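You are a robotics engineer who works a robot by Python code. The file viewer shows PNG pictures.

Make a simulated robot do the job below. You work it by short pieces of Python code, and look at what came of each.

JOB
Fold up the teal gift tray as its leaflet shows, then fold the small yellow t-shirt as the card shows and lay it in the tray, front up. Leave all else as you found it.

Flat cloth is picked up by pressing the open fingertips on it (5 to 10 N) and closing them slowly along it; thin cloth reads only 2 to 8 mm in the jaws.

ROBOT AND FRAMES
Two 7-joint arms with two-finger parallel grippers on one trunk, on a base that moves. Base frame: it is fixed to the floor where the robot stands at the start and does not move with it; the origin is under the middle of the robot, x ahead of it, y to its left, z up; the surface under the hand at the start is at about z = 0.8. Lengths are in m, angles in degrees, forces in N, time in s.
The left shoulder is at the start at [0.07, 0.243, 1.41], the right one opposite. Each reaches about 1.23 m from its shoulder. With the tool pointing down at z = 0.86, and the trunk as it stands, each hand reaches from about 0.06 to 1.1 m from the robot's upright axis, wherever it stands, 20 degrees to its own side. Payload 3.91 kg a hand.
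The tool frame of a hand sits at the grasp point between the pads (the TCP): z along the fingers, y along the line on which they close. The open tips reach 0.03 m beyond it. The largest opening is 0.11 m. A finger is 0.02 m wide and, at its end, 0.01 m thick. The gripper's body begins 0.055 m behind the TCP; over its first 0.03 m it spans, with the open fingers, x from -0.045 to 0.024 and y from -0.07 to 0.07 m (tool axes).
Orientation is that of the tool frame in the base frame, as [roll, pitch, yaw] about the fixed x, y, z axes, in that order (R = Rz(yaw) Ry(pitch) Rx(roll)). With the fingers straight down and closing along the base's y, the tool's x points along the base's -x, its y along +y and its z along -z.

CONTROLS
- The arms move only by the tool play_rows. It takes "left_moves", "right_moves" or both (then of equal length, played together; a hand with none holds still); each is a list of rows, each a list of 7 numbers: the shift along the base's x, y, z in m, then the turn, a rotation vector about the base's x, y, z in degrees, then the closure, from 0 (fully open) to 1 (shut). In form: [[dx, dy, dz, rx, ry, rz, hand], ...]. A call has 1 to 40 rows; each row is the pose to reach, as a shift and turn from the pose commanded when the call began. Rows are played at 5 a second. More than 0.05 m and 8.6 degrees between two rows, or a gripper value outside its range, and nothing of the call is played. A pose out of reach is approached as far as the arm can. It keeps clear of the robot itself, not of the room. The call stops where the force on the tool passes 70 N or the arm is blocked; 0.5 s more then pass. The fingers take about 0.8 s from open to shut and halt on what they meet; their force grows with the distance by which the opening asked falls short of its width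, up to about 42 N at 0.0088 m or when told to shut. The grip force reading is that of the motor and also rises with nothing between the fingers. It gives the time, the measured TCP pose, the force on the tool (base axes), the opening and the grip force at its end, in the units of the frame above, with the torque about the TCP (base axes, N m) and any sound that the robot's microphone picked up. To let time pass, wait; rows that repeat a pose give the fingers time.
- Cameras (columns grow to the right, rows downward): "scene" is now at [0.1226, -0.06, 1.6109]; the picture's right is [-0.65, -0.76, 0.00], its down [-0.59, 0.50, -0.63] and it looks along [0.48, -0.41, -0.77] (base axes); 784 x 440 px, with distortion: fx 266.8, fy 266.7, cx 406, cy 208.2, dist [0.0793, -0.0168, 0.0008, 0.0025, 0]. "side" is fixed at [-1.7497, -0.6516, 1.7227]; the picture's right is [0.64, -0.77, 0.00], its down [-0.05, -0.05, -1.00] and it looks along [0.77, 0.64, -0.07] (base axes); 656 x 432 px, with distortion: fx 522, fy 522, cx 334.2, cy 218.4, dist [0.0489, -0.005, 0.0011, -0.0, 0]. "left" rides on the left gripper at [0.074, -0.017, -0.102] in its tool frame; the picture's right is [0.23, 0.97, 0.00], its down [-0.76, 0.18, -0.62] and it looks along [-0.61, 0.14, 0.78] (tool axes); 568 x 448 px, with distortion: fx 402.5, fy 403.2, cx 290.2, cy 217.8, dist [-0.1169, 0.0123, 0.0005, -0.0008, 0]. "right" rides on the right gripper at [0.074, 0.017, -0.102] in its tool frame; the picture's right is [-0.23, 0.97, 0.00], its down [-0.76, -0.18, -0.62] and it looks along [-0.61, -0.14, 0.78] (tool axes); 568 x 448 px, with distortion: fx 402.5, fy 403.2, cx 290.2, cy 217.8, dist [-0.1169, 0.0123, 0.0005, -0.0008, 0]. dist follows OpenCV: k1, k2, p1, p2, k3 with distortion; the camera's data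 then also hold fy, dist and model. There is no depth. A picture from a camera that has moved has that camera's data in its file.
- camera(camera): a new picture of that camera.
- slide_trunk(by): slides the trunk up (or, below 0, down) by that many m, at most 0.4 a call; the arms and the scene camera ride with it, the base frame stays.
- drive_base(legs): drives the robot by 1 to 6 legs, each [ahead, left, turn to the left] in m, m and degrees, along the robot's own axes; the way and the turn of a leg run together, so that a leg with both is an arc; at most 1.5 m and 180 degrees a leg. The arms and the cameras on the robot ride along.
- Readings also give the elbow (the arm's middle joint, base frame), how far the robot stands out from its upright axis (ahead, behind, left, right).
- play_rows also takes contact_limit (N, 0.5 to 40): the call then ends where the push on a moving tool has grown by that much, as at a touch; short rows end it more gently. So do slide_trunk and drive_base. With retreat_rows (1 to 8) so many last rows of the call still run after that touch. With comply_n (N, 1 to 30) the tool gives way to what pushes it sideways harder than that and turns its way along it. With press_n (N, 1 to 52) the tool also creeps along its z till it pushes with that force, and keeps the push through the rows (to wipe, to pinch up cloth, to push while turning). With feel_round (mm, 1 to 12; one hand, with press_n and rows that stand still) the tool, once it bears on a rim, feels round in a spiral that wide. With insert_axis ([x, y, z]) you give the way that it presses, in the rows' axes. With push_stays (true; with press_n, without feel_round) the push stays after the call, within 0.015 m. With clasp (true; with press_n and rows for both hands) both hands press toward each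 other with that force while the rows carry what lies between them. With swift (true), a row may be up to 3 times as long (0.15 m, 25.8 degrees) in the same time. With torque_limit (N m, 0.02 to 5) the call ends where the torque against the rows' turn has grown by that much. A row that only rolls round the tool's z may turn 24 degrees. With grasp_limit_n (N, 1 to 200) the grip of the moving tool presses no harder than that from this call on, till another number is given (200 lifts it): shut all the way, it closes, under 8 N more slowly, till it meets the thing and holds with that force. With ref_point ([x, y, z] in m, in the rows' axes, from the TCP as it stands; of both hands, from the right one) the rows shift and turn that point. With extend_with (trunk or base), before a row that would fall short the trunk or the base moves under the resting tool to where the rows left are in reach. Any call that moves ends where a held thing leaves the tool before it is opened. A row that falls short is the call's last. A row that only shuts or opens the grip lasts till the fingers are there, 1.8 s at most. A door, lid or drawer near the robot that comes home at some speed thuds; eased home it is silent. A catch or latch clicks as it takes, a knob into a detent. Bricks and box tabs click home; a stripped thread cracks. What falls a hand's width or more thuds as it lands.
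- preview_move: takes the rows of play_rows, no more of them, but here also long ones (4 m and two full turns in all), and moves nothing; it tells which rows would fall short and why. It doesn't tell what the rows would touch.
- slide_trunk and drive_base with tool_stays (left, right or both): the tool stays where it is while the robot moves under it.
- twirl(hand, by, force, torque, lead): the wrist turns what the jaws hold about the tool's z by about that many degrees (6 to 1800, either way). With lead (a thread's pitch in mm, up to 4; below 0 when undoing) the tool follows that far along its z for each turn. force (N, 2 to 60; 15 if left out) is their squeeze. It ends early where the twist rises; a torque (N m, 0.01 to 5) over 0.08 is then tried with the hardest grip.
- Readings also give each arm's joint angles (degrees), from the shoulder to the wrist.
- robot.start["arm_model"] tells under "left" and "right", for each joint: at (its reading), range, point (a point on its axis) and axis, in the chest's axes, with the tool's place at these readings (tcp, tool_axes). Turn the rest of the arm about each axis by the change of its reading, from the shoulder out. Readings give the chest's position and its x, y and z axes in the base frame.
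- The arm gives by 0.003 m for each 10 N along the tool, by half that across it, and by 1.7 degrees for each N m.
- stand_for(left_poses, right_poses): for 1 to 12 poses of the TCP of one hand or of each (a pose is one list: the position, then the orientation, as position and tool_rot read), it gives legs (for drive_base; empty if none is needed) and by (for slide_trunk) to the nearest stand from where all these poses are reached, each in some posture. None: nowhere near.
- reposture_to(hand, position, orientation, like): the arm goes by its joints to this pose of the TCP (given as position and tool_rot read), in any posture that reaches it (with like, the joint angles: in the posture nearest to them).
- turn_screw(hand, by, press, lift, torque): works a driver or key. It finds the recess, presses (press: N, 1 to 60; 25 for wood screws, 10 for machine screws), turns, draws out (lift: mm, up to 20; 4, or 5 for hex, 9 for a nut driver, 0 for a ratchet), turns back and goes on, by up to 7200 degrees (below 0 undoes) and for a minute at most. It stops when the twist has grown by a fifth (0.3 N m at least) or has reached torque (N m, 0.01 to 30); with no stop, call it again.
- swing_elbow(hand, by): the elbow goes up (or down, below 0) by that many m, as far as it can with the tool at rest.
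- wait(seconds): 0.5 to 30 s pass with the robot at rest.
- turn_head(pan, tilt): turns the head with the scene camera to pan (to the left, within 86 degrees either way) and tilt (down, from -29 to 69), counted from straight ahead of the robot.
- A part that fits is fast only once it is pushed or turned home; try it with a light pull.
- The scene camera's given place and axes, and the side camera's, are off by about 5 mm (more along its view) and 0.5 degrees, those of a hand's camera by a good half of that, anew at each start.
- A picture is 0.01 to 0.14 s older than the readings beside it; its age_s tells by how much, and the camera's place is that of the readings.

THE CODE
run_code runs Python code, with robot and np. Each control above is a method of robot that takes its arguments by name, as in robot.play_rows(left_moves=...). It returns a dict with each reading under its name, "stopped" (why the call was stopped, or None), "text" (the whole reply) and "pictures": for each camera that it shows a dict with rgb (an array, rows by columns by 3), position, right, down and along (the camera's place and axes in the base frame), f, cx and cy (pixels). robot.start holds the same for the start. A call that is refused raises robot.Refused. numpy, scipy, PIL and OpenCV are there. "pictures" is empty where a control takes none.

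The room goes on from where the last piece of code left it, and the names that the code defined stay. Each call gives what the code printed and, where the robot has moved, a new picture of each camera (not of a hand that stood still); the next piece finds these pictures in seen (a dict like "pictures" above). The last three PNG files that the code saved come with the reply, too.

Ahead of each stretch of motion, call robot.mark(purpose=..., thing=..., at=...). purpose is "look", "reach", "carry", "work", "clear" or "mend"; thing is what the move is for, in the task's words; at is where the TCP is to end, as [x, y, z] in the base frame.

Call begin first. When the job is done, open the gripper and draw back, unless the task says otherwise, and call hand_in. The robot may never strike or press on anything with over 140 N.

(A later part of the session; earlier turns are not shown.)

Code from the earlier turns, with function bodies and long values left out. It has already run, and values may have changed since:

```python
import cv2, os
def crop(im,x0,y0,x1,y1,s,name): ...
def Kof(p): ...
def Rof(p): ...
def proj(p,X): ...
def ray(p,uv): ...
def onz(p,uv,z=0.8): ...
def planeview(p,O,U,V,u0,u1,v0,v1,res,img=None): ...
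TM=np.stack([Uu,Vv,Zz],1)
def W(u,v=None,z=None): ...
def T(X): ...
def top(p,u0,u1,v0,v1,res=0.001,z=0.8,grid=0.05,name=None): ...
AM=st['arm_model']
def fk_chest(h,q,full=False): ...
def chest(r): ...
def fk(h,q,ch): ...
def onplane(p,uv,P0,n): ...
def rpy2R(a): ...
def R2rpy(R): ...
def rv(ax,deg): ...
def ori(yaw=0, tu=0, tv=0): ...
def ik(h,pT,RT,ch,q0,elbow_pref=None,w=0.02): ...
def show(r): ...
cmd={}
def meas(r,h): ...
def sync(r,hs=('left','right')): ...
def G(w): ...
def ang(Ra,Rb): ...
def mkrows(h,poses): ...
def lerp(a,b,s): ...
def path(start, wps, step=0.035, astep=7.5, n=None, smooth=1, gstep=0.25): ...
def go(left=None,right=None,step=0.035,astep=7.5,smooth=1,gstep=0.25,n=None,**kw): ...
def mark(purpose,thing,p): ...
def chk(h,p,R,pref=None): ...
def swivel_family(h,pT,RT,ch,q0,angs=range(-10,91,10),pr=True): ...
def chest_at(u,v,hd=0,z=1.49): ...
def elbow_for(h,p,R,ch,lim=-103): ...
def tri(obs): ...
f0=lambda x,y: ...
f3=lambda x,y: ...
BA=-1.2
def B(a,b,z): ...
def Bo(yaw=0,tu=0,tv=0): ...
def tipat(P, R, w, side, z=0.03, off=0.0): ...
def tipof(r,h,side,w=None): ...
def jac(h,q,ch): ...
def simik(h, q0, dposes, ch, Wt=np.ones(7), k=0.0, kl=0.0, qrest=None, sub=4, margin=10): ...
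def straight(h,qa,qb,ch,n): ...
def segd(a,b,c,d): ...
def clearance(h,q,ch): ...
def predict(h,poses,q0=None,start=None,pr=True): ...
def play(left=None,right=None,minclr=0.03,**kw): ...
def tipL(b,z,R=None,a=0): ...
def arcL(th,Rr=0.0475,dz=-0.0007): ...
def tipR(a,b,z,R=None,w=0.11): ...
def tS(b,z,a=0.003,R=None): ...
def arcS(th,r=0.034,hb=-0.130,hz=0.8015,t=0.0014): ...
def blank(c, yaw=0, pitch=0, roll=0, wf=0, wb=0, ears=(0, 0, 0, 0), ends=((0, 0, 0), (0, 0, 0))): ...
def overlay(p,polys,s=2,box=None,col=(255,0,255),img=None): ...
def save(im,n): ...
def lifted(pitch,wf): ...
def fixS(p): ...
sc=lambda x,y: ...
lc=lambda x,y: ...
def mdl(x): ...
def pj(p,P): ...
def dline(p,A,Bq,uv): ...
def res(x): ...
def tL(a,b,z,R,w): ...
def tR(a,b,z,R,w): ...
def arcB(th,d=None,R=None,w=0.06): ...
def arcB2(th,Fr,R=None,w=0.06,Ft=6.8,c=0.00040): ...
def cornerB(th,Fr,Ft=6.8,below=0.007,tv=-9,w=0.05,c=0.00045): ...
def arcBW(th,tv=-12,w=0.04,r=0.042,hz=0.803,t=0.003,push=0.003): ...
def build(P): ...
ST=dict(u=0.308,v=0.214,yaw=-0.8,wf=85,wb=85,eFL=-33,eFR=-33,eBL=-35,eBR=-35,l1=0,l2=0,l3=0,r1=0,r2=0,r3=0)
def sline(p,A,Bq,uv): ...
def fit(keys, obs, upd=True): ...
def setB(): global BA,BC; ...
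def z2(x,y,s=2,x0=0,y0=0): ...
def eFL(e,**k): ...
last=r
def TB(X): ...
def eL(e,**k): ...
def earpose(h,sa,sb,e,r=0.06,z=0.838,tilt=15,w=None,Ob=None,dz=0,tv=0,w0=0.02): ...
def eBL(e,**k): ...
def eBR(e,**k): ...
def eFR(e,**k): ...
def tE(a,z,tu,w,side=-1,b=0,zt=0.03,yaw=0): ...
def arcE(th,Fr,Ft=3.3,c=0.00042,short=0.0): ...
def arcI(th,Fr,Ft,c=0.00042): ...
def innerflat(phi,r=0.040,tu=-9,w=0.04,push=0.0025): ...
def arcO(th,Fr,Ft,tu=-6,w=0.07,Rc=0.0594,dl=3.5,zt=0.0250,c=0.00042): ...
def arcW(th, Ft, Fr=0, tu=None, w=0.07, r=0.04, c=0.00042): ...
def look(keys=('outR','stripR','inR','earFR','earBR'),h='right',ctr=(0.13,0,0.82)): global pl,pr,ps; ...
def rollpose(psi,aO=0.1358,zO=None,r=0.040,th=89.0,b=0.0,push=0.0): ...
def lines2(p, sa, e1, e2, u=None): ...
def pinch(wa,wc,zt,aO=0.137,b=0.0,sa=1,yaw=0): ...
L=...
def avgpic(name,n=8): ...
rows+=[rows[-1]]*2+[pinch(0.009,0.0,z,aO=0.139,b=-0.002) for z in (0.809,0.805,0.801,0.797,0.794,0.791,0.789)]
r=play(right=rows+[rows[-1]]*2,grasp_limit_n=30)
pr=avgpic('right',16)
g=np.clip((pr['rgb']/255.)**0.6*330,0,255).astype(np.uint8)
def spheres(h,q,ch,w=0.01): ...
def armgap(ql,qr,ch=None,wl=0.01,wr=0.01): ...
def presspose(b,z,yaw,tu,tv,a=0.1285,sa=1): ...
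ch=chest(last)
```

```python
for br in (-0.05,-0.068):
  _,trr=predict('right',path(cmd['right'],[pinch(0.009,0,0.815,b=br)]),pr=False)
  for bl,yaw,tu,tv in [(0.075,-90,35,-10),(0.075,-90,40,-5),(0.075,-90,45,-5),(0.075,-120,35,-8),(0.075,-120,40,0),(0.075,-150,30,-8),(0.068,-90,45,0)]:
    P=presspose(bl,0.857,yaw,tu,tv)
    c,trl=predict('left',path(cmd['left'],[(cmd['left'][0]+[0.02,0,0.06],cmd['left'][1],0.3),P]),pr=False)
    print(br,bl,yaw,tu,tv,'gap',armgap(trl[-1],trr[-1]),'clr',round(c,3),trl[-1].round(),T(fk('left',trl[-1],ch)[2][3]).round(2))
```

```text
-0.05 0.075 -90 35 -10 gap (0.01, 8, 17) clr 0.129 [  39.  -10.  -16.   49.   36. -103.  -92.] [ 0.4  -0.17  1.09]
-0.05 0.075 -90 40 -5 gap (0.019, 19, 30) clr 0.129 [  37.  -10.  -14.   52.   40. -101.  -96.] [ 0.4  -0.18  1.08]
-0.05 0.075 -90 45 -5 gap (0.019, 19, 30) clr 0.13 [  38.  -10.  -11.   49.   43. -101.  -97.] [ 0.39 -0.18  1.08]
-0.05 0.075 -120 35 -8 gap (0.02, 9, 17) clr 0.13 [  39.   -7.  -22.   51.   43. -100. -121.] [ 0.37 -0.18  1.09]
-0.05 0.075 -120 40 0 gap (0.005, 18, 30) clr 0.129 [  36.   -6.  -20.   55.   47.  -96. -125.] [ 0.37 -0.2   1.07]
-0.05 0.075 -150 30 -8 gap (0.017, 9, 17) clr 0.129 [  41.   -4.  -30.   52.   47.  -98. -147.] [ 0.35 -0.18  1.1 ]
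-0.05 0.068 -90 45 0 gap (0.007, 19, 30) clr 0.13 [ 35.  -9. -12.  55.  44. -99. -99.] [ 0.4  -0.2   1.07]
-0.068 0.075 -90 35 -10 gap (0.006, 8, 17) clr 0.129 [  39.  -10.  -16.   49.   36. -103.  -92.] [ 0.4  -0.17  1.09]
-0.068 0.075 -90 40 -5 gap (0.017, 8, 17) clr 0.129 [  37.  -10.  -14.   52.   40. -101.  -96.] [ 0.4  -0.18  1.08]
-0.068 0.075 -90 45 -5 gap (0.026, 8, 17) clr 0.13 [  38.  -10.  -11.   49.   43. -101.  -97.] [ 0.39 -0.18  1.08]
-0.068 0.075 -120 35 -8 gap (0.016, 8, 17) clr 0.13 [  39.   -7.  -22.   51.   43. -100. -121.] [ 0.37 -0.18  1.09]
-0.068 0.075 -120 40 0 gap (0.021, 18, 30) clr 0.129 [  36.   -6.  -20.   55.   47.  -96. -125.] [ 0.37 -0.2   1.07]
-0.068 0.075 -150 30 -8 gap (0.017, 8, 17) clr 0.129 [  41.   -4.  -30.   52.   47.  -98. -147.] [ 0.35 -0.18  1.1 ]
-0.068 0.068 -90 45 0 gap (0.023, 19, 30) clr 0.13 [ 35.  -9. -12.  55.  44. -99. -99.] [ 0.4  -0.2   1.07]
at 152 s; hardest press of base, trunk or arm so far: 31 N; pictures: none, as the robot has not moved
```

```python
rows=[pinch(0.009,0.0,0.796,aO=0.137,b=-0.002),pinch(0.009,0.009,0.803,aO=0.1365,b=-0.002),pinch(0.0135,0.0135,0.806,aO=0.1372,b=-0.003),pinch(0.0135,0.0135,0.810,aO=0.1372,b=-0.02),pinch(0.0135,0.0135,0.813,aO=0.1372,b=-0.045),pinch(0.0135,0.0135,0.814,aO=0.1372,b=-0.06),pinch(0.010,0.004,0.814,aO=0.1368,b=-0.06),pinch(0.009,0.0,0.814,aO=0.1365,b=-0.06)]
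mark('work','teal gift tray: pinch right end wall at the near tab',rows[-1][0])
r=play(right=rows+[rows[-1]]*2,grasp_limit_n=22)
def edgepress(a,b,z,tu=43,sa=1,yaw=-90):
    R=Bo(yaw*sa,tu*sa,0); return (B(sa*a,b,z)-R@[0.01,0,0.03],R,1.0)
P=edgepress(0.1295,0.072,0.868)
print(TB(P[0]),P[1].round(2))
p0,R0,_=cmd['left']
P1=lerp((p0,R0,0),P,0.6); P1=(B(0.055,0.06,0.905),edgepress(0.13,0.07,0.87,tu=36)[1],1.0)
mark('reach','teal gift tray: top of right end wall',P[0])
r=go(left=[(B(-0.055,0,0.85),R0,0.05),(B(-0.02,0.025,0.885),lerp((p0,R0,0),P,0.35)[1],0.5),P1],step=0.03)
pl=avgpic('left'); save(cv2.resize(np.clip((pl['rgb']/255.)**0.7*300,0,255).astype(np.uint8)[::-1,::-1],None,fx=2,fy=2,interpolation=cv2.INTER_CUBIC),'l.png')
```

```text
pred right min clr 0.149 table at [ 0.9  -0.03  1.02] end el [ 0.9  -0.03  1.02] [ 25.  17. -43.  91.  28. -98.  70.]
stopped: None | t 154.1
left T [0.2515 0.2249 0.832 ] z [-0.  0. -1.] y [ 0.02  1.   -0.  ] F [ 1.9 -5.5 33.2] M [-0.24 -0.14 -0.15] w 0.1099 g 0.0 el [ 0.3  -0.28  1.03] q [ 30   6 -28  68  18 -93 -96]
right T [0.4396 0.1695 0.8454] z [-0.    0.01 -1.  ] y [-1.   -0.01  0.  ] F [-6.3  9.8 -0.3] M [ 0.2  -0.13 -0.17] w 0.0085 g 25.6 el [ 0.91 -0.03  1.01] q [ 24  16 -43  90  27 -96  69]
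  > right joints allow a turn about the tool's z of: [120.0, -270.0]
  > hardest press of base, trunk or arm so far: 31 N
  > stops so far: 2
[0.1164 0.072  0.8968] [[-0.73 -0.01  0.68]
 [-0.01  1.    0.01]
 [-0.68 -0.   -0.73]]
  pred left min clr 0.124 lever at [ 0.3  -0.28  1.03] end el [ 0.37 -0.21  1.06] [  35.   -5.  -14.   62.   39. -102.  -97.]
stopped: None | t 156.0
left T [0.3623 0.287  0.905 ] z [ 0.59  0.01 -0.81] y [-0.    1.    0.01] F [ 0.1 -0.5  0.3] M [0.04 0.05 0.04] w 0.0 g 32.2 el [ 0.37 -0.21  1.06] q [  34   -5  -14   61   40 -101  -98]
right T [0.4409 0.167  0.8454] z [ 0.    0.01 -1.  ] y [-1.   -0.01 -0.  ] F [-0.3  0.3  0.2] M [ 0.18 -0.16  0.  ] w 0.0083 g 24.9 el [ 0.91 -0.03  1.01] q [ 24  17 -43  91  27 -97  69]
  > left joints allow a turn about the tool's z of: [80.0, -80.0]
  > hardest press of base, trunk or arm so far: 31 N
  > stops so far: 2
at 156 s; hardest press of base, trunk or arm so far: 31 N; pictures: scene, right, left, side, l.png
```

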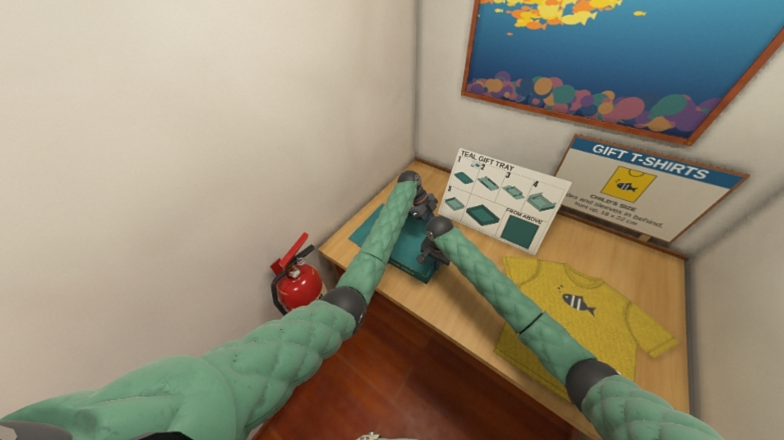

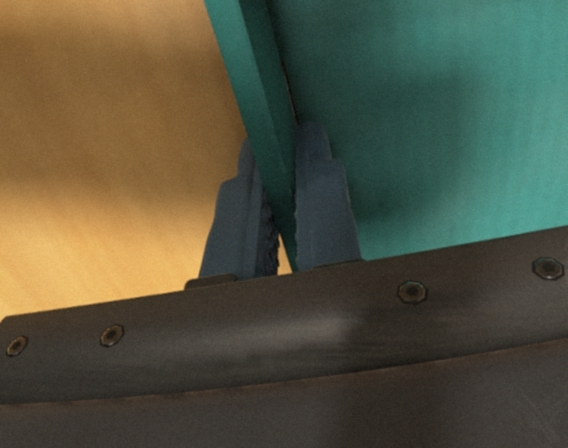

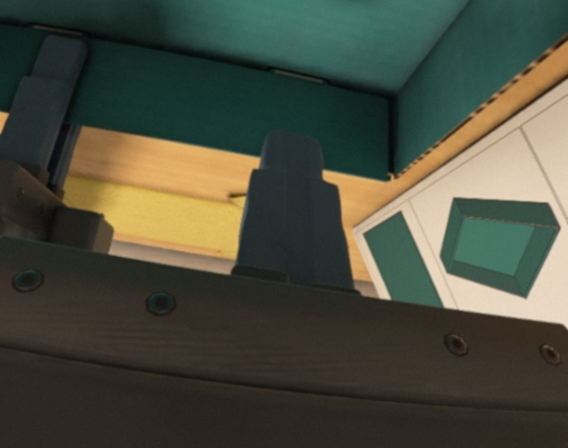

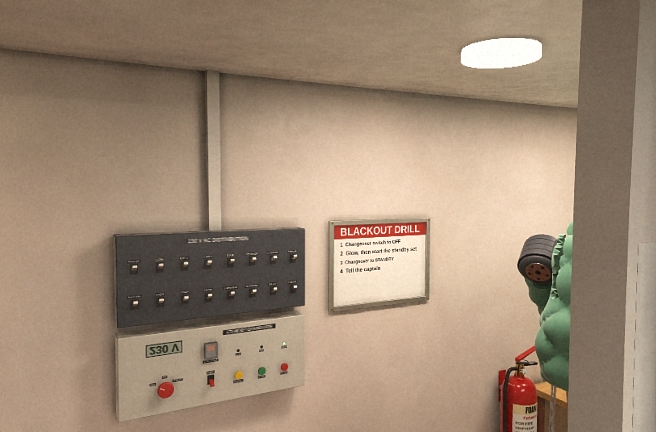

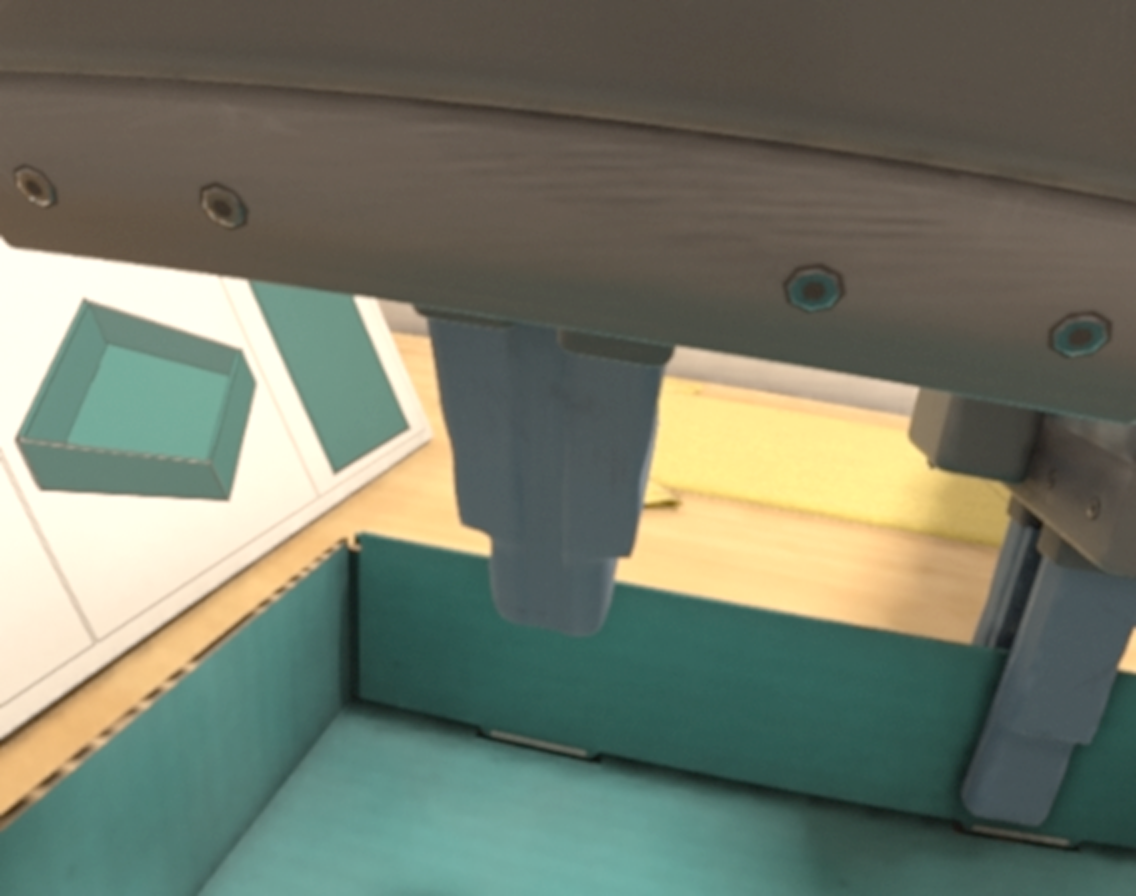

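```python
def unflip(x,y,s=2): return (568-(x+0.5)/s-0.5, 448-(y+0.5)/s-0.5)
for nm,(x,y) in dict(slotBa=(478,735),slotBb=(600,762),slotFa=(957,830),slotFb=(1080,851),corner=(352,703)).items():
    print(nm,TB(T(onz(pl,unflip(x,y),0.803))).round(4))
for nm,(x,y) in dict(topB=(360,535),topM=(800,615),topF=(970,647),footM=(760,790),footB=(362,700)).items():
    o,d=pl['position'],ray(pl,unflip(x,y)); o=TB(T(o)); d=(np.array(d).ravel()@TM)@rv([0,0,1],BA)
    print(nm,[(o+d*(a-o[0])/d[0]).round(4) for a in (0.128,0.131)])
print(TB(T(last['right_position'])).round(4))
```

```text
slotBa [[0.1278 0.0845 0.803 ]]
slotBb [[0.1279 0.0488 0.803 ]]
slotFa [[ 0.1283 -0.0518  0.803 ]]
slotFb [[ 0.1278 -0.087   0.803 ]]
corner [[0.1289 0.1238 0.803 ]]
topB [array([0.128 , 0.1236, 0.8574]), array([0.131 , 0.1249, 0.8561])]
topM [array([0.128 , 0.0051, 0.8587]), array([0.131 , 0.0045, 0.8574])]
topF [array([ 0.128 , -0.0386,  0.8582]), array([ 0.131 , -0.0399,  0.8569])]
footM [array([0.128 , 0.0039, 0.8045]), array([0.131 , 0.0032, 0.8023])]
footB [array([0.128 , 0.1204, 0.8055]), array([0.131 , 0.1216, 0.8033])]
[ 0.1327 -0.0603  0.8454]
at 156 s; hardest press of base, trunk or arm so far: 31 N; pictures: none, as the robot has not moved
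```

```python
Ph=edgepress(0.1315,0.070,0.865)
mark('work','teal gift tray: press right end wall top down',edgepress(0.1315,0.07,0.855)[0])
L1=path(cmd['left'],[(Ph[0]+[-0.02,0,0.008],Ph[1],1.0),Ph],step=0.02)
L2=[edgepress(0.1315+0.0015*i/5,0.070,z) for i,z in enumerate((0.860,0.856,0.852,0.848,0.844,0.841))]
pr0=cmd['right']
R1=[pr0]*(len(L1)+1)+[(pr0[0]+[0,0,-d],pr0[1],1.0) for d in (0.002,0.004,0.006,0.008,0.009)]
r=play(left=L1+L2+[L2[-1]]*2,right=R1,grasp_limit_n=15)
pl=avgpic('left'); save(cv2.resize(np.clip((pl['rgb']/255.)**0.7*300,0,255).astype(np.uint8)[::-1,::-1],None,fx=2,fy=2,interpolation=cv2.INTER_CUBIC),'l.png')
p_,R_=meas(r,'left'); print(TB(p_+R_@[0.01,0,0.03]).round(4))
```

```text
pred left min clr 0.178 lever at [ 0.37 -0.21  1.05] end el [ 0.4  -0.2   1.05] [ 33.  -9. -13.  56.  42. -97. -99.]
  pred right min clr 0.141 table at [ 0.9  -0.03  1.01] end el [ 0.9  -0.03  1.01] [ 24.  17. -44.  90.  27. -96.  69.]
stopped: None | t 158.7
left T [0.4299 0.2981 0.8819] z [ 0.69  0.   -0.72] y [0.   1.   0.01] F [ 8.1 -9.4 33.4] M [-0.22 -0.57 -0.03] w 0.0 g 32.3 el [ 0.41 -0.19  1.06] q [  34  -10  -12   54   42  -98 -100]
right T [0.4408 0.167  0.8452] z [ 0.    0.01 -1.  ] y [-1.   -0.01 -0.  ] F [ 2.8 -0.5 22.7] M [ 0.11 -0.25  0.05] w 0.0083 g 24.9 el [ 0.9  -0.03  1.01] q [ 24  16 -43  90  28 -96  69]
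  > left joints allow a turn about the tool's z of: [80.0, -50.0]
  > right joints allow a turn about the tool's z of: [120.0, -270.0]
  > hardest press of base, trunk or arm so far: 31 N
  > stops so far: 2
[0.1364 0.0709 0.8533]
at 159 s; hardest press of base, trunk or arm so far: 31 N; pictures: scene, left, side, l.png
```

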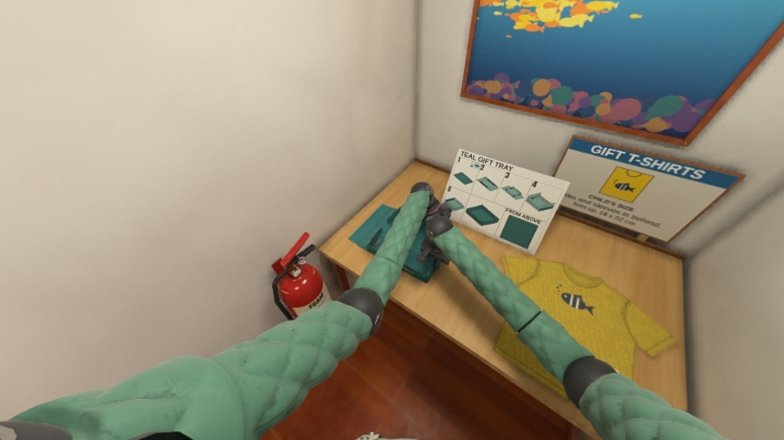

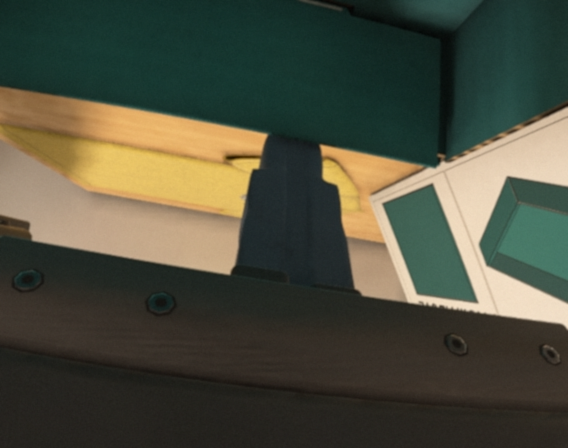

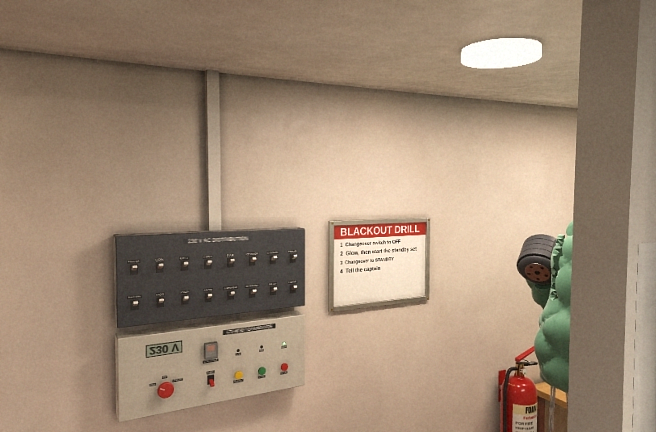

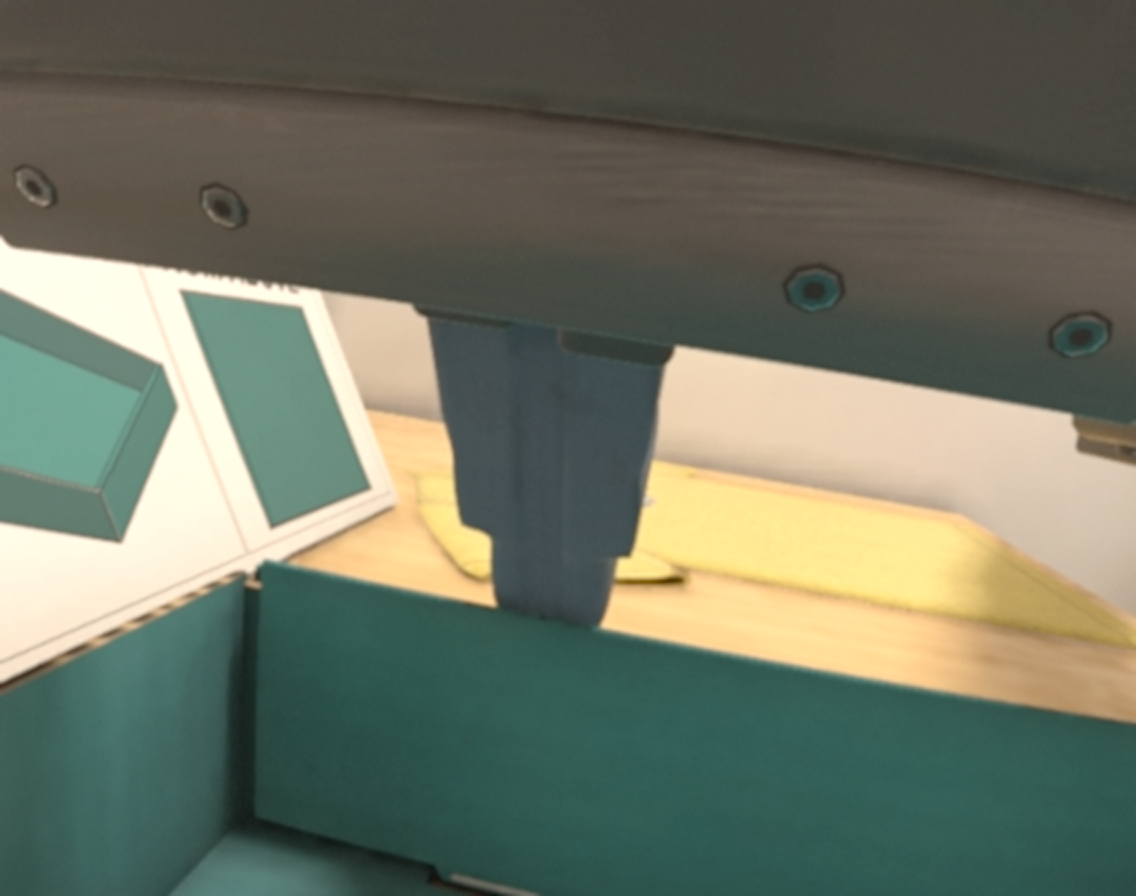

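```python
def onA(p,uv,a):
    o=TB(T(p['position'])); d=(np.array(ray(p,uv)).ravel()@TM)@rv([0,0,1],BA); return (o+d*(a-o[0])/d[0]).round(4)
for nm,(x,y) in dict(topB=(264,562),topM=(800,667),topF=(1100,718),footB=(256,820),tab=(433,865),white=(455,875)).items(): print(nm,onA(pl,unflip(x,y),0.128))
print('slot end',TB(T(onz(pl,unflip(428,881),0.803))).round(4))
pl=avgpic('left',24); g=np.clip((pl['rgb']/255.)**0.55*330,0,255).astype(np.uint8)[::-1,::-1].copy()
crop(g,100,380,300,448,6,'l.png'); crop(g,100,250,340,340,5,'l2.png')
ps=fixS(avgpic('scene',16)); c=pj(ps,B(0.1,0,0.9))[0].astype(int); crop(ps['rgb'],c[0]-70,c[1]-70,c[0]+60,c[1]+70,7,'s.png')
print(armgap(last['left_joint angles'],last['right_joint angles']))
```

```text
topB [0.128  0.1231 0.8577]
topM [0.128  0.0279 0.8583]
topF [ 0.128  -0.0227  0.8586]
footB [0.128  0.1207 0.8053]
tab [0.128  0.0845 0.806 ]
white [0.128  0.0801 0.8051]
slot end [[0.1271 0.0848 0.803 ]]
(0.013, 19, 30)
at 159 s; hardest press of base, trunk or arm so far: 31 N; pictures: l.png, l2.png, s.png
```

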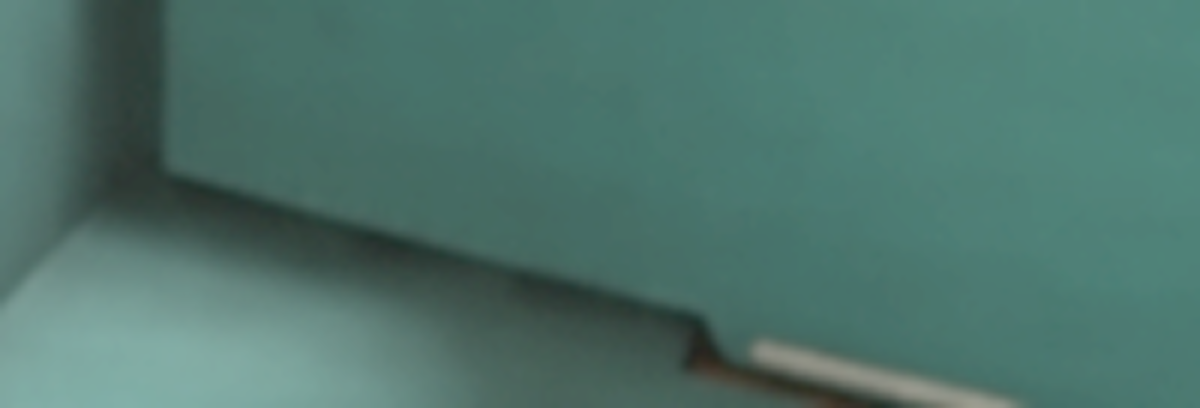

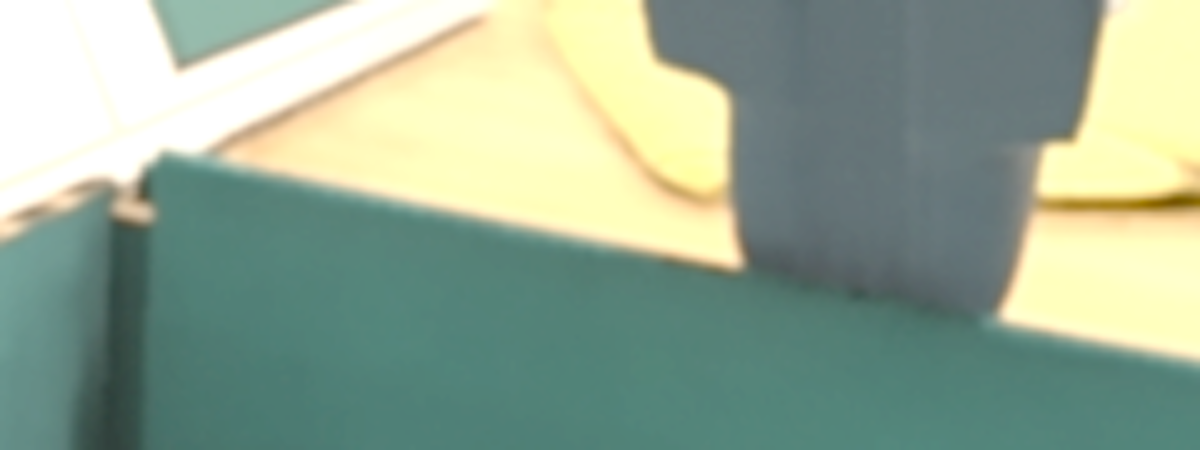

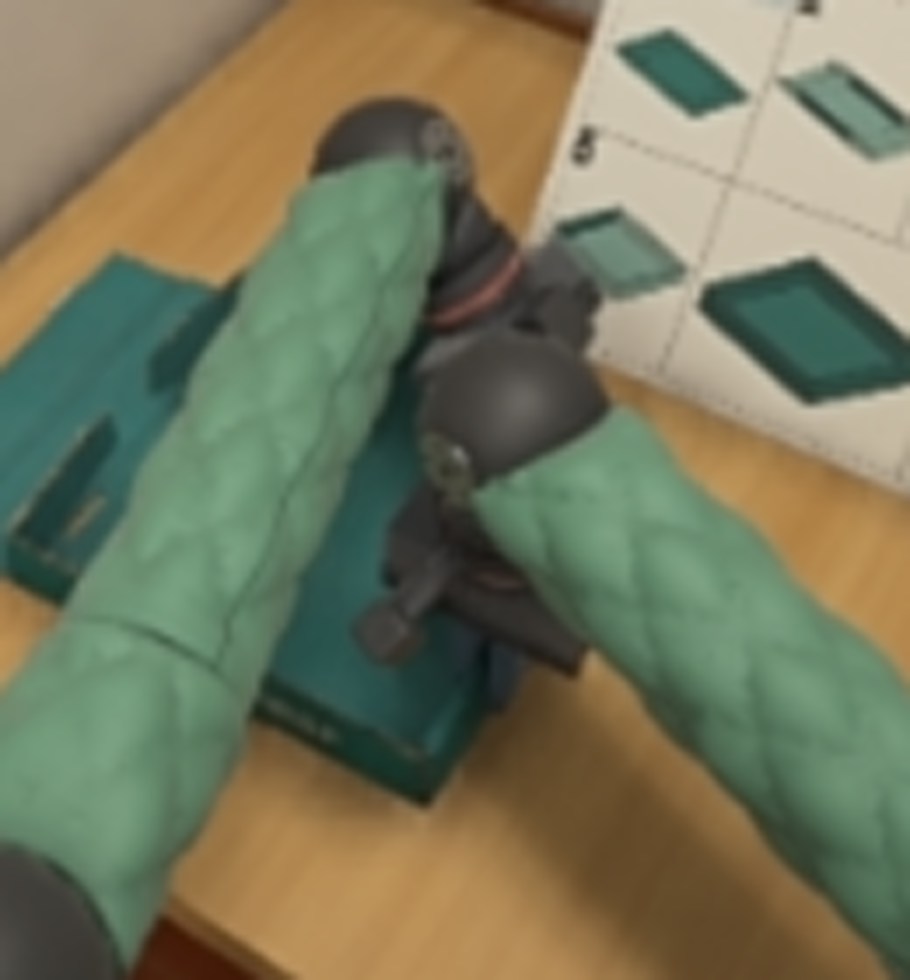

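```python
pm,Rm=meas(last,'right'); Rr=cmd['right'][1]; pc=cmd['right'][0].copy(); pc[2]=0.8452
L1=[edgepress(a,0.070,z) for a,z in ((0.1345,0.849),(0.1355,0.857),(0.132,0.863),(0.125,0.863),(0.122,0.859),(0.1232,0.856),(0.1232,0.856))]
L2=[edgepress(0.1242+0.005*s,0.070-0.003*s,0.8542-0.016*s) for s in (0.15,0.35,0.55,0.75,0.9,1.0)]
R1=[((cmd['right'][0]+pc)/2,Rr,1.0),(pc,Rr,G(0.0083))]
mark('work','teal gift tray: press right end wall top down',L2[1][0])
r=play(left=L1+L2+[L2[-1]]*2,right=R1)
pl=avgpic('left'); save(cv2.resize(np.clip((pl['rgb']/255.)**0.7*300,0,255).astype(np.uint8)[::-1,::-1],None,fx=2,fy=2,interpolation=cv2.INTER_CUBIC),'l.png')
p_,R_=meas(r,'left'); print(TB(p_+R_@[0.01,0,0.03]).round(4))
```

```text
pred left min clr 0.209 lever at [ 0.4  -0.2   1.06] end el [ 0.4  -0.2   1.06] [  34.   -9.  -12.   54.   42.  -98. -100.]
  pred right min clr 0.146 table at [ 0.9  -0.03  1.02] end el [ 0.9  -0.03  1.02] [ 24.  16. -43.  91.  28. -98.  69.]
stopped: None | t 161.8
left T [0.419  0.297  0.8794] z [ 0.69  0.01 -0.72] y [-0.    1.    0.01] F [-5.7 -2.8 30.4] M [-0.02 -0.36  0.03] w 0.0 g 32.5 el [ 0.4  -0.2   1.06] q [  34   -9  -12   55   42  -98 -100]
right T [0.4414 0.1669 0.8454] z [ 0.    0.01 -1.  ] y [-1.   -0.01 -0.  ] F [2.7 0.5 0.1] M [0.06 0.   0.  ] w 0.0091 g 6.4 el [ 0.91 -0.03  1.01] q [ 24  17 -44  90  28 -97  70]
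  > left joints allow a turn about the tool's z of: [80.0, -50.0]
  > right joints allow a turn about the tool's z of: [40.0, -270.0]
  > hardest press of base, trunk or arm so far: 31 N
  > stops so far: 2
[0.1253 0.07   0.8508]
at 162 s; hardest press of base, trunk or arm so far: 31 N; pictures: scene, left, side, l.png
```

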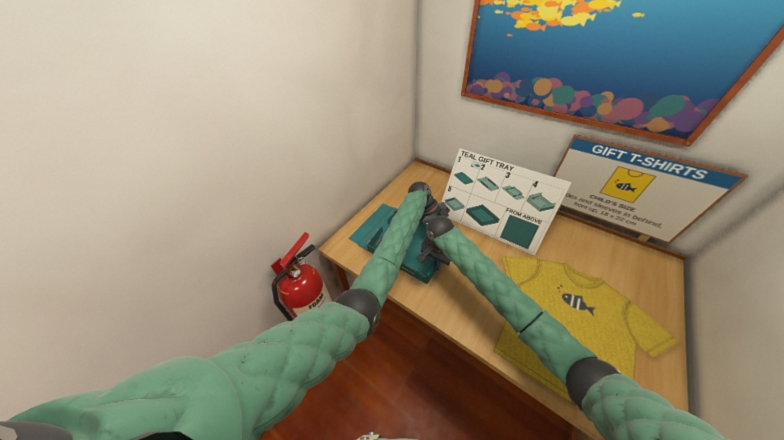

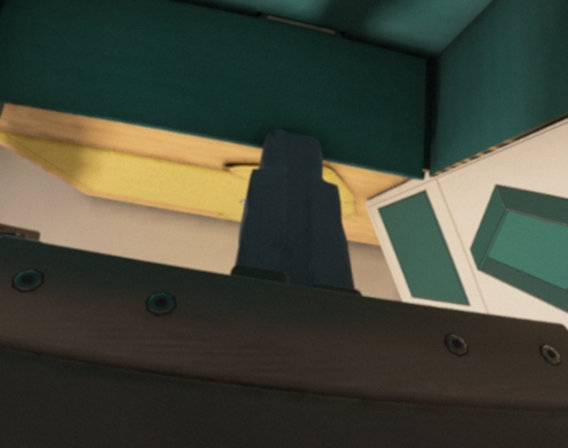

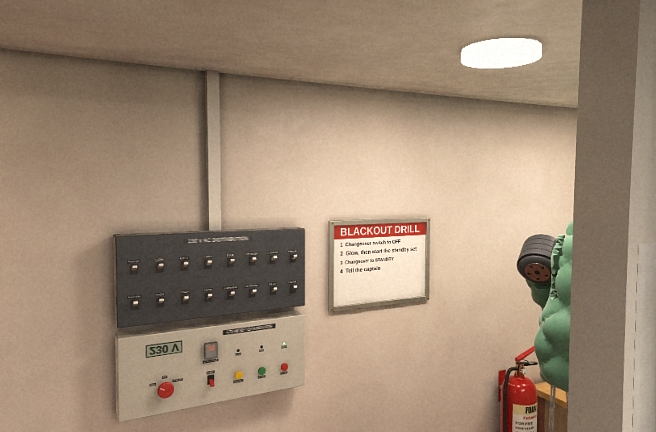

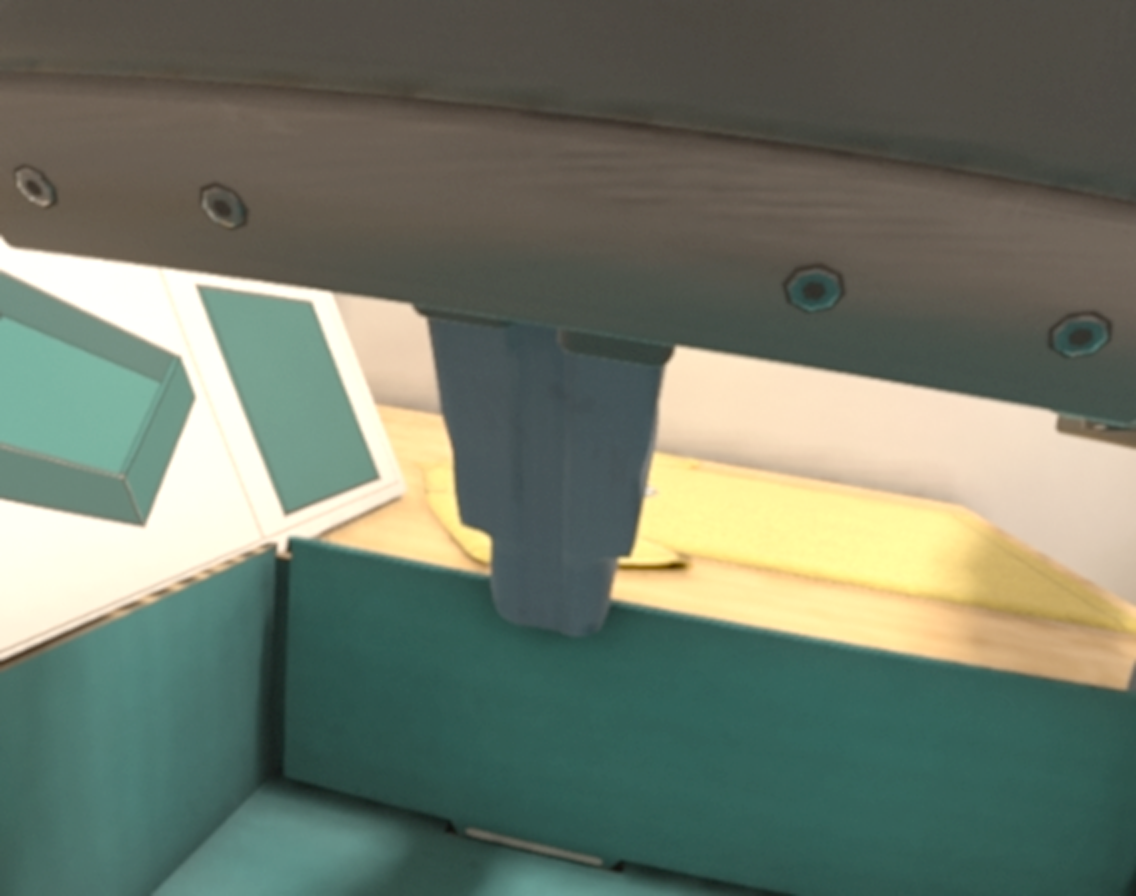

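```python
pl=avgpic('left',24); g=np.clip((pl['rgb']/255.)**0.55*330,0,255).astype(np.uint8)[::-1,::-1].copy()
crop(g,130,375,340,448,6,'l.png')
for nm,(x,y) in dict(topB=(292,538),topM=(800,633),footB=(286,777),tab=(448,820),tab2=(622,862),white=(468,828)).items(): print(nm,onA(pl,unflip(x,y),0.128))
print('slot end',TB(T(onz(pl,unflip(446,833),0.803))).round(4),TB(T(onz(pl,unflip(620,872),0.803))).round(4))
pr=avgpic('right',24); g=np.clip((pr['rgb']/255.)**0.55*330,0,255).astype(np.uint8)
crop(g,190,0,370,200,5,'r.png')
```

```text
topB [0.128  0.1226 0.857 ]
topM [0.128  0.026  0.8578]
footB [0.128  0.1196 0.806 ]
tab [0.128  0.0844 0.8058]
tab2 [0.128  0.0492 0.8054]
white [0.128  0.0802 0.8051]
slot end [[0.1276 0.0844 0.803 ]] [[0.1282 0.0492 0.803 ]]
at 162 s; hardest press of base, trunk or arm so far: 31 N; pictures: l.png, r.png
```

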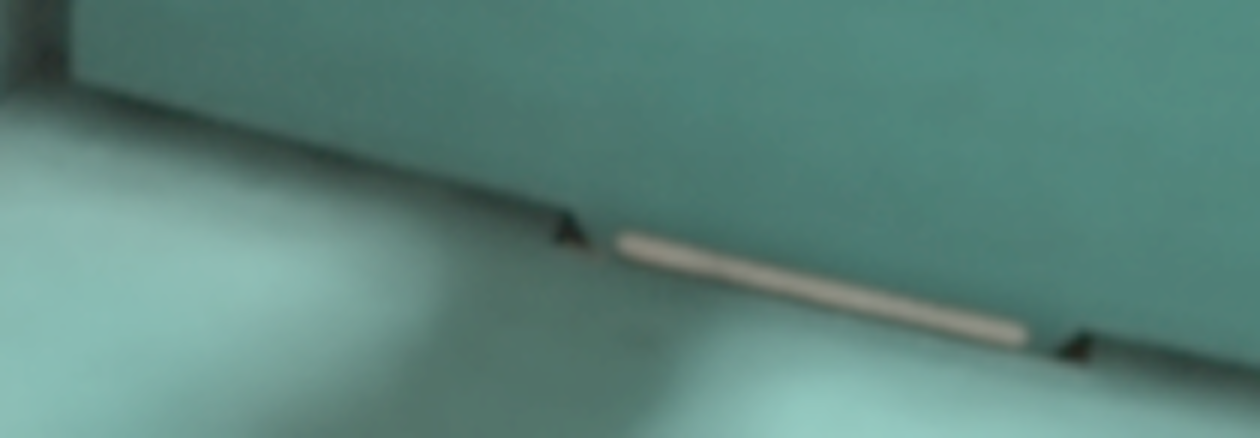

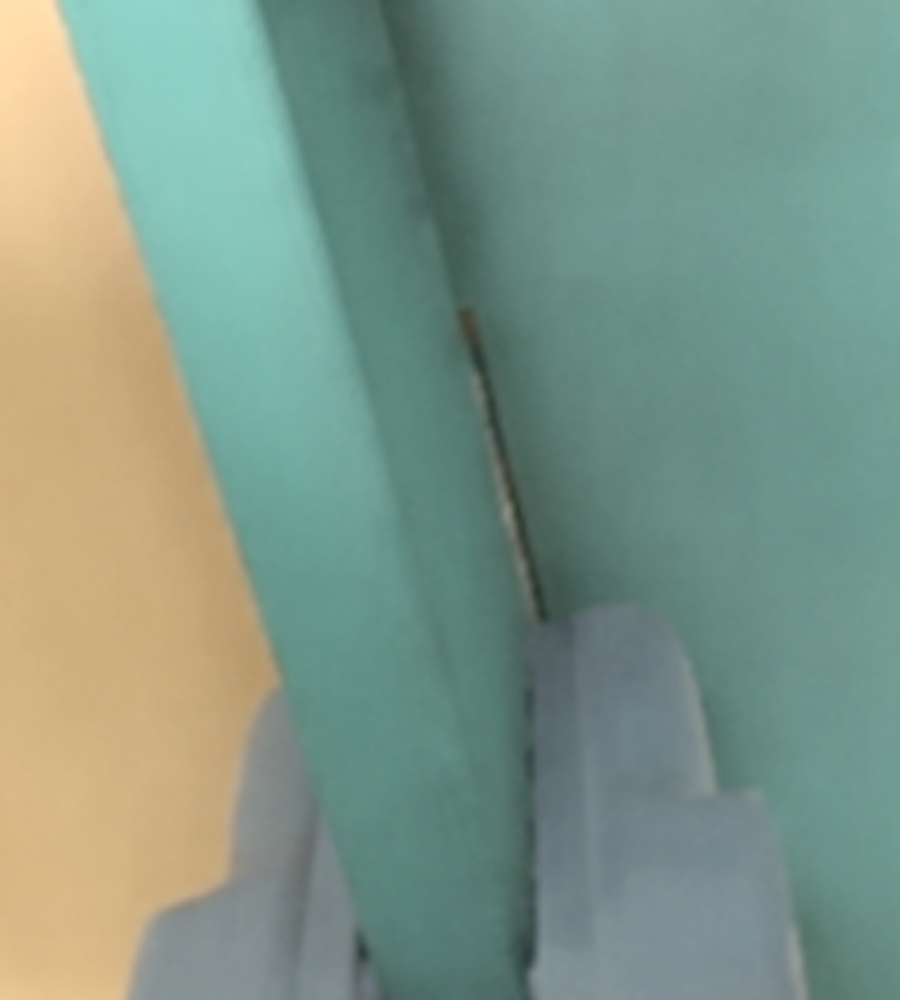

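```python
L2=[edgepress(0.1292+0.004*s,0.067-0.001*s,0.8382-0.009*s) for s in (0.2,0.4,0.6,0.8,1.0)]
r=play(left=L2+[L2[-1]]*2)
pl=avgpic('left',16); g=np.clip((pl['rgb']/255.)**0.55*330,0,255).astype(np.uint8)[::-1,::-1].copy()
crop(g,110,240,400,448,4,'l.png')
p_,R_=meas(r,'left'); print(TB(p_+R_@[0.01,0,0.03]).round(4))
```

```text
pred left min clr 0.207 lever at [ 0.4  -0.2   1.06] end el [ 0.4  -0.2   1.06] [  34.   -9.  -13.   54.   42.  -97. -100.]
stopped: None | t 163.8
left T [0.4189 0.2969 0.8768] z [ 0.69  0.01 -0.72] y [-0.    1.    0.01] F [-13.7  -0.4  43.6] M [-0.04 -0.45  0.04] w 0.0 g 32.8 el [ 0.4  -0.2   1.06] q [  34   -9  -12   55   43  -98 -100]
right T [0.4417 0.1669 0.8454] z [ 0.  0. -1.] y [-1.   -0.01 -0.  ] F [6.1 0.4 0.2] M [-0.01  0.09  0.  ] w 0.0094 g 7.0 el [ 0.91 -0.03  1.01] q [ 24  17 -44  90  28 -97  70]
  > left joints allow a turn about the tool's z of: [80.0, -50.0]
  > heard: click, click
  > hardest press of base, trunk or arm so far: 31 N
  > stops so far: 2
[0.1254 0.07   0.8482]
at 164 s; hardest press of base, trunk or arm so far: 31 N; pictures: scene, side, l.png
```

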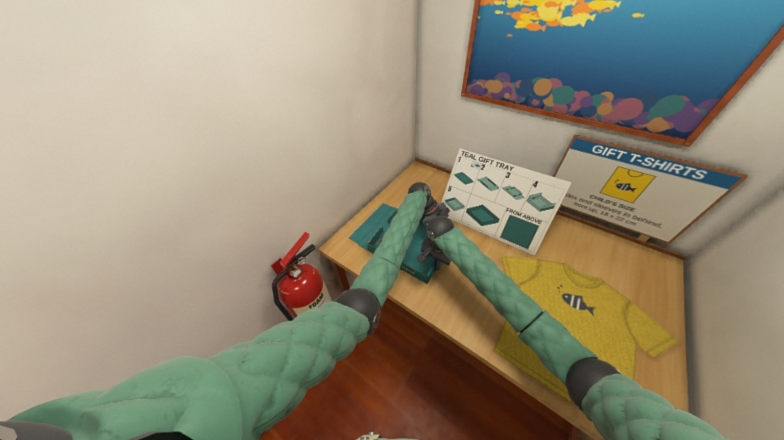

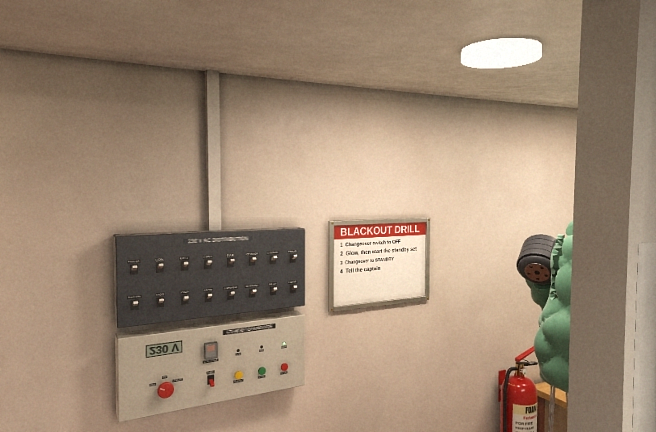

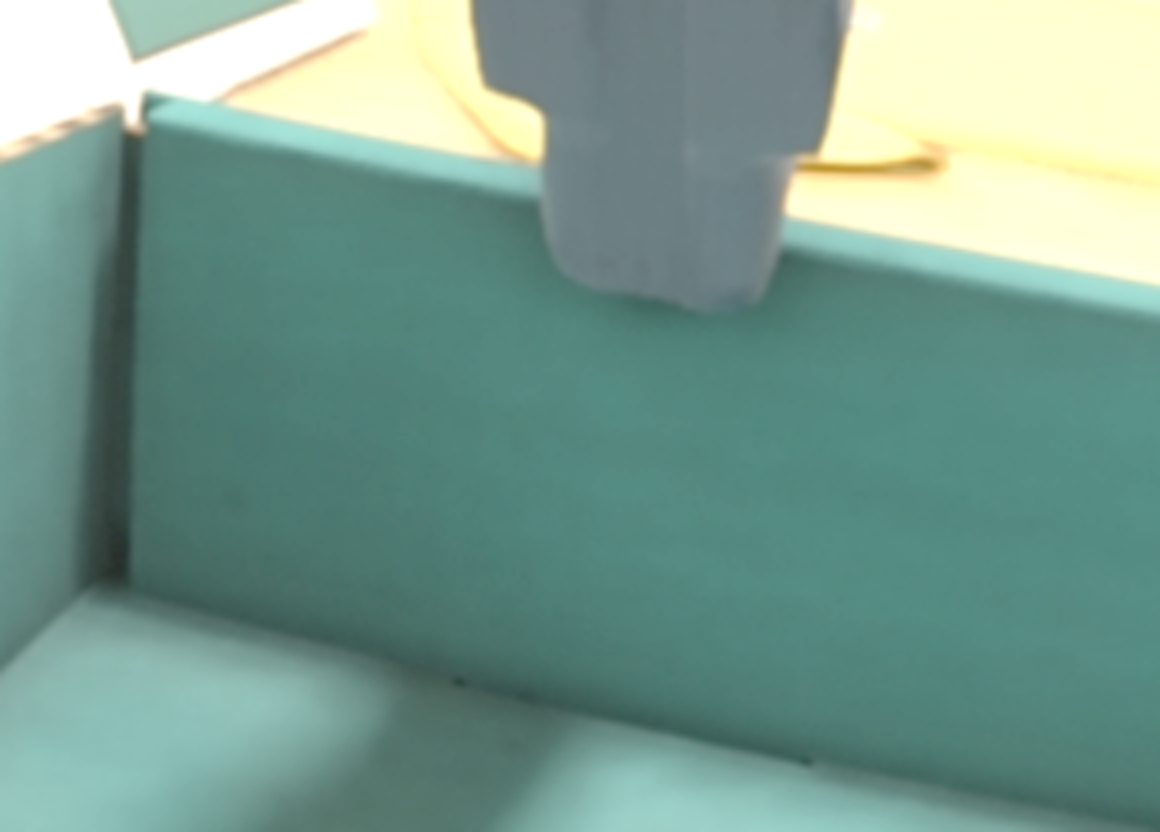

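```python
def Mi(P):
    p,R,g=P; q=TB(p); Rb=rv([0,0,1],BA); S=Rb@np.diag([-1.,1,1])@Rb.T
    return (B(-q[0],q[1],q[2]),S@R@np.diag([1.,-1,1]),g)
ST.update(r1=90,r2=90,r3=90,eFR=90,eBR=90,wf=89,wb=89)
Sold=dict(ST); du,dv=0.147,-0.016
ST['u']+=du; ST['v']+=dv; setB()
pL=cmd['left']
wl=[(pL[0]+[-0.008,0,0.02],pL[1],1.0),(pL[0]+[-0.04,-0.02,0.07],lerp(pL,Mi(tE(0.255,0.87,-4,0.06)),0.25)[1],0.9),Mi(tE(0.256,0.875,-4,0.06))]
seq=path(pL,wl)+path(wl[-1],[Mi(tE(0.255,0.80,-4,0.06))])+[Mi(arcI(t,13,3)) for t in range(0,56,8)]+[Mi(innerflat(p)) for p in range(60,166,15)]+[Mi(arcO(t,14,4)) for t in range(0,44,8)]+[Mi(arcW(t,5)) for t in range(24,85,10)]+[Mi(rollpose(p)) for p in (176,184,192,200,220,240)]+[Mi(pinch(0.009,0,0.812,b=b)) for b in (0,-0.03,-0.06)]
c,tr=predict('left',seq)
ch=chest(last)
for i in range(0,len(seq),4): print(i,tr[i].round(),clearance('left',tr[i],ch)[:2],T(fk('left',tr[i],ch)[2][3]).round(2))
pR=cmd['right']; hold=(B(0.05,0,0.8165),Bo(0),G(0.09))
sq=path(pR,[(pR[0]+[du,dv,0],pR[1],pR[2]),(pR[0]+[du,dv,0.06],pR[1],0.6),(B(0.05,0,0.9),Bo(0),G(0.09)),hold])
c,trr=predict('right',sq)
print([armgap(q,trr[-1],wl=0.06,wr=0.09) for q in tr[len(path(pL,wl))::4]])
ST.update(Sold); setB()
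```

```text
pred left min clr 0.139 lever at [ 0.39 -0.26  1.02] end el [ 0.37 -0.35  0.98] [  19.    2.  -22.   86.    8. -102.   -6.]
0 [ 34.  -9. -12.  56.  43. -99. -99.] (np.float64(0.20218370297736638), 'lever') [ 0.4  -0.2   1.06]
4 [  29.   -8.  -10.   73.   32. -102.  -71.] (np.float64(0.19546899513924815), 'lever') [ 0.4  -0.24  1.03]
8 [  27.   -6.   -8.   78.   19. -102.  -49.] (np.float64(0.17572615656184482), 'lever') [ 0.4  -0.26  1.02]
12 [  28.   -6.   -6.   78.    6. -105.  -29.] (np.float64(0.1581152921698018), 'lever') [ 0.39 -0.26  1.02]
16 [  27.   -5.   -5.   73.    1. -101.  -21.] (np.float64(0.14214391874585702), 'lever') [ 0.39 -0.26  1.02]
20 [  26.   -6.   -6.   73.    0. -100.  -20.] (np.float64(0.15524569827012413), 'lever') [ 0.4  -0.27  1.01]
24 [  26.   -7.   -7.   76.   -0. -103.  -20.] (np.float64(0.1691968994883486), 'lever') [ 0.41 -0.27  1.01]
28 [  25.   -9.   -5.   77.    2. -105.  -19.] (np.float64(0.18305140509869633), 'lever') [ 0.43 -0.26  1.01]
32 [  24.  -10.   -6.   76.    1. -102.  -18.] (np.float64(0.20262815950557822), 'lever') [ 0.44 -0.27  1.01]
36 [  24.   -9.   -7.   76.   -0. -102.  -18.] (np.float64(0.19737134614412233), 'lever') [ 0.43 -0.27  1.01]
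40 [  27.  -11.    4.   71.   15. -109.  -22.] (np.float64(0.15215121201508186), 'lever') [ 0.43 -0.24  1.03]
44 [  27.   -8.   -0.   72.   26. -111.  -16.] (np.float64(0.14943945129606984), 'lever') [ 0.41 -0.25  1.02]
48 [  25.   -3.  -16.   78.   17. -104.   -9.] (np.float64(0.18114766909819102), 'lever') [ 0.38 -0.28  1.01]
52 [ 25.  -1. -23.  76.   8. -99.  -6.] (np.float64(0.1895617830063992), 'lever') [ 0.37 -0.29  1.01]
  pred right min clr 0.072 wallR at [ 1.05 -0.05  1.03] end el [ 0.95 -0.02  1.02] [ 23.  22. -41.  89.  30. -92.  65.]
[(0.164, 33, 31), (0.134, 18, 30), (0.132, 18, 30), (0.112, 33, 31), (0.077, 33, 31), (0.088, 18, 30), (0.093, 33, 31), (0.076, 33, 31), (0.058, 33, 31), (0.054, 18, 30)]
at 164 s; hardest press of base, trunk or arm so far: 31 N; pictures: none, as the robot has not moved
```

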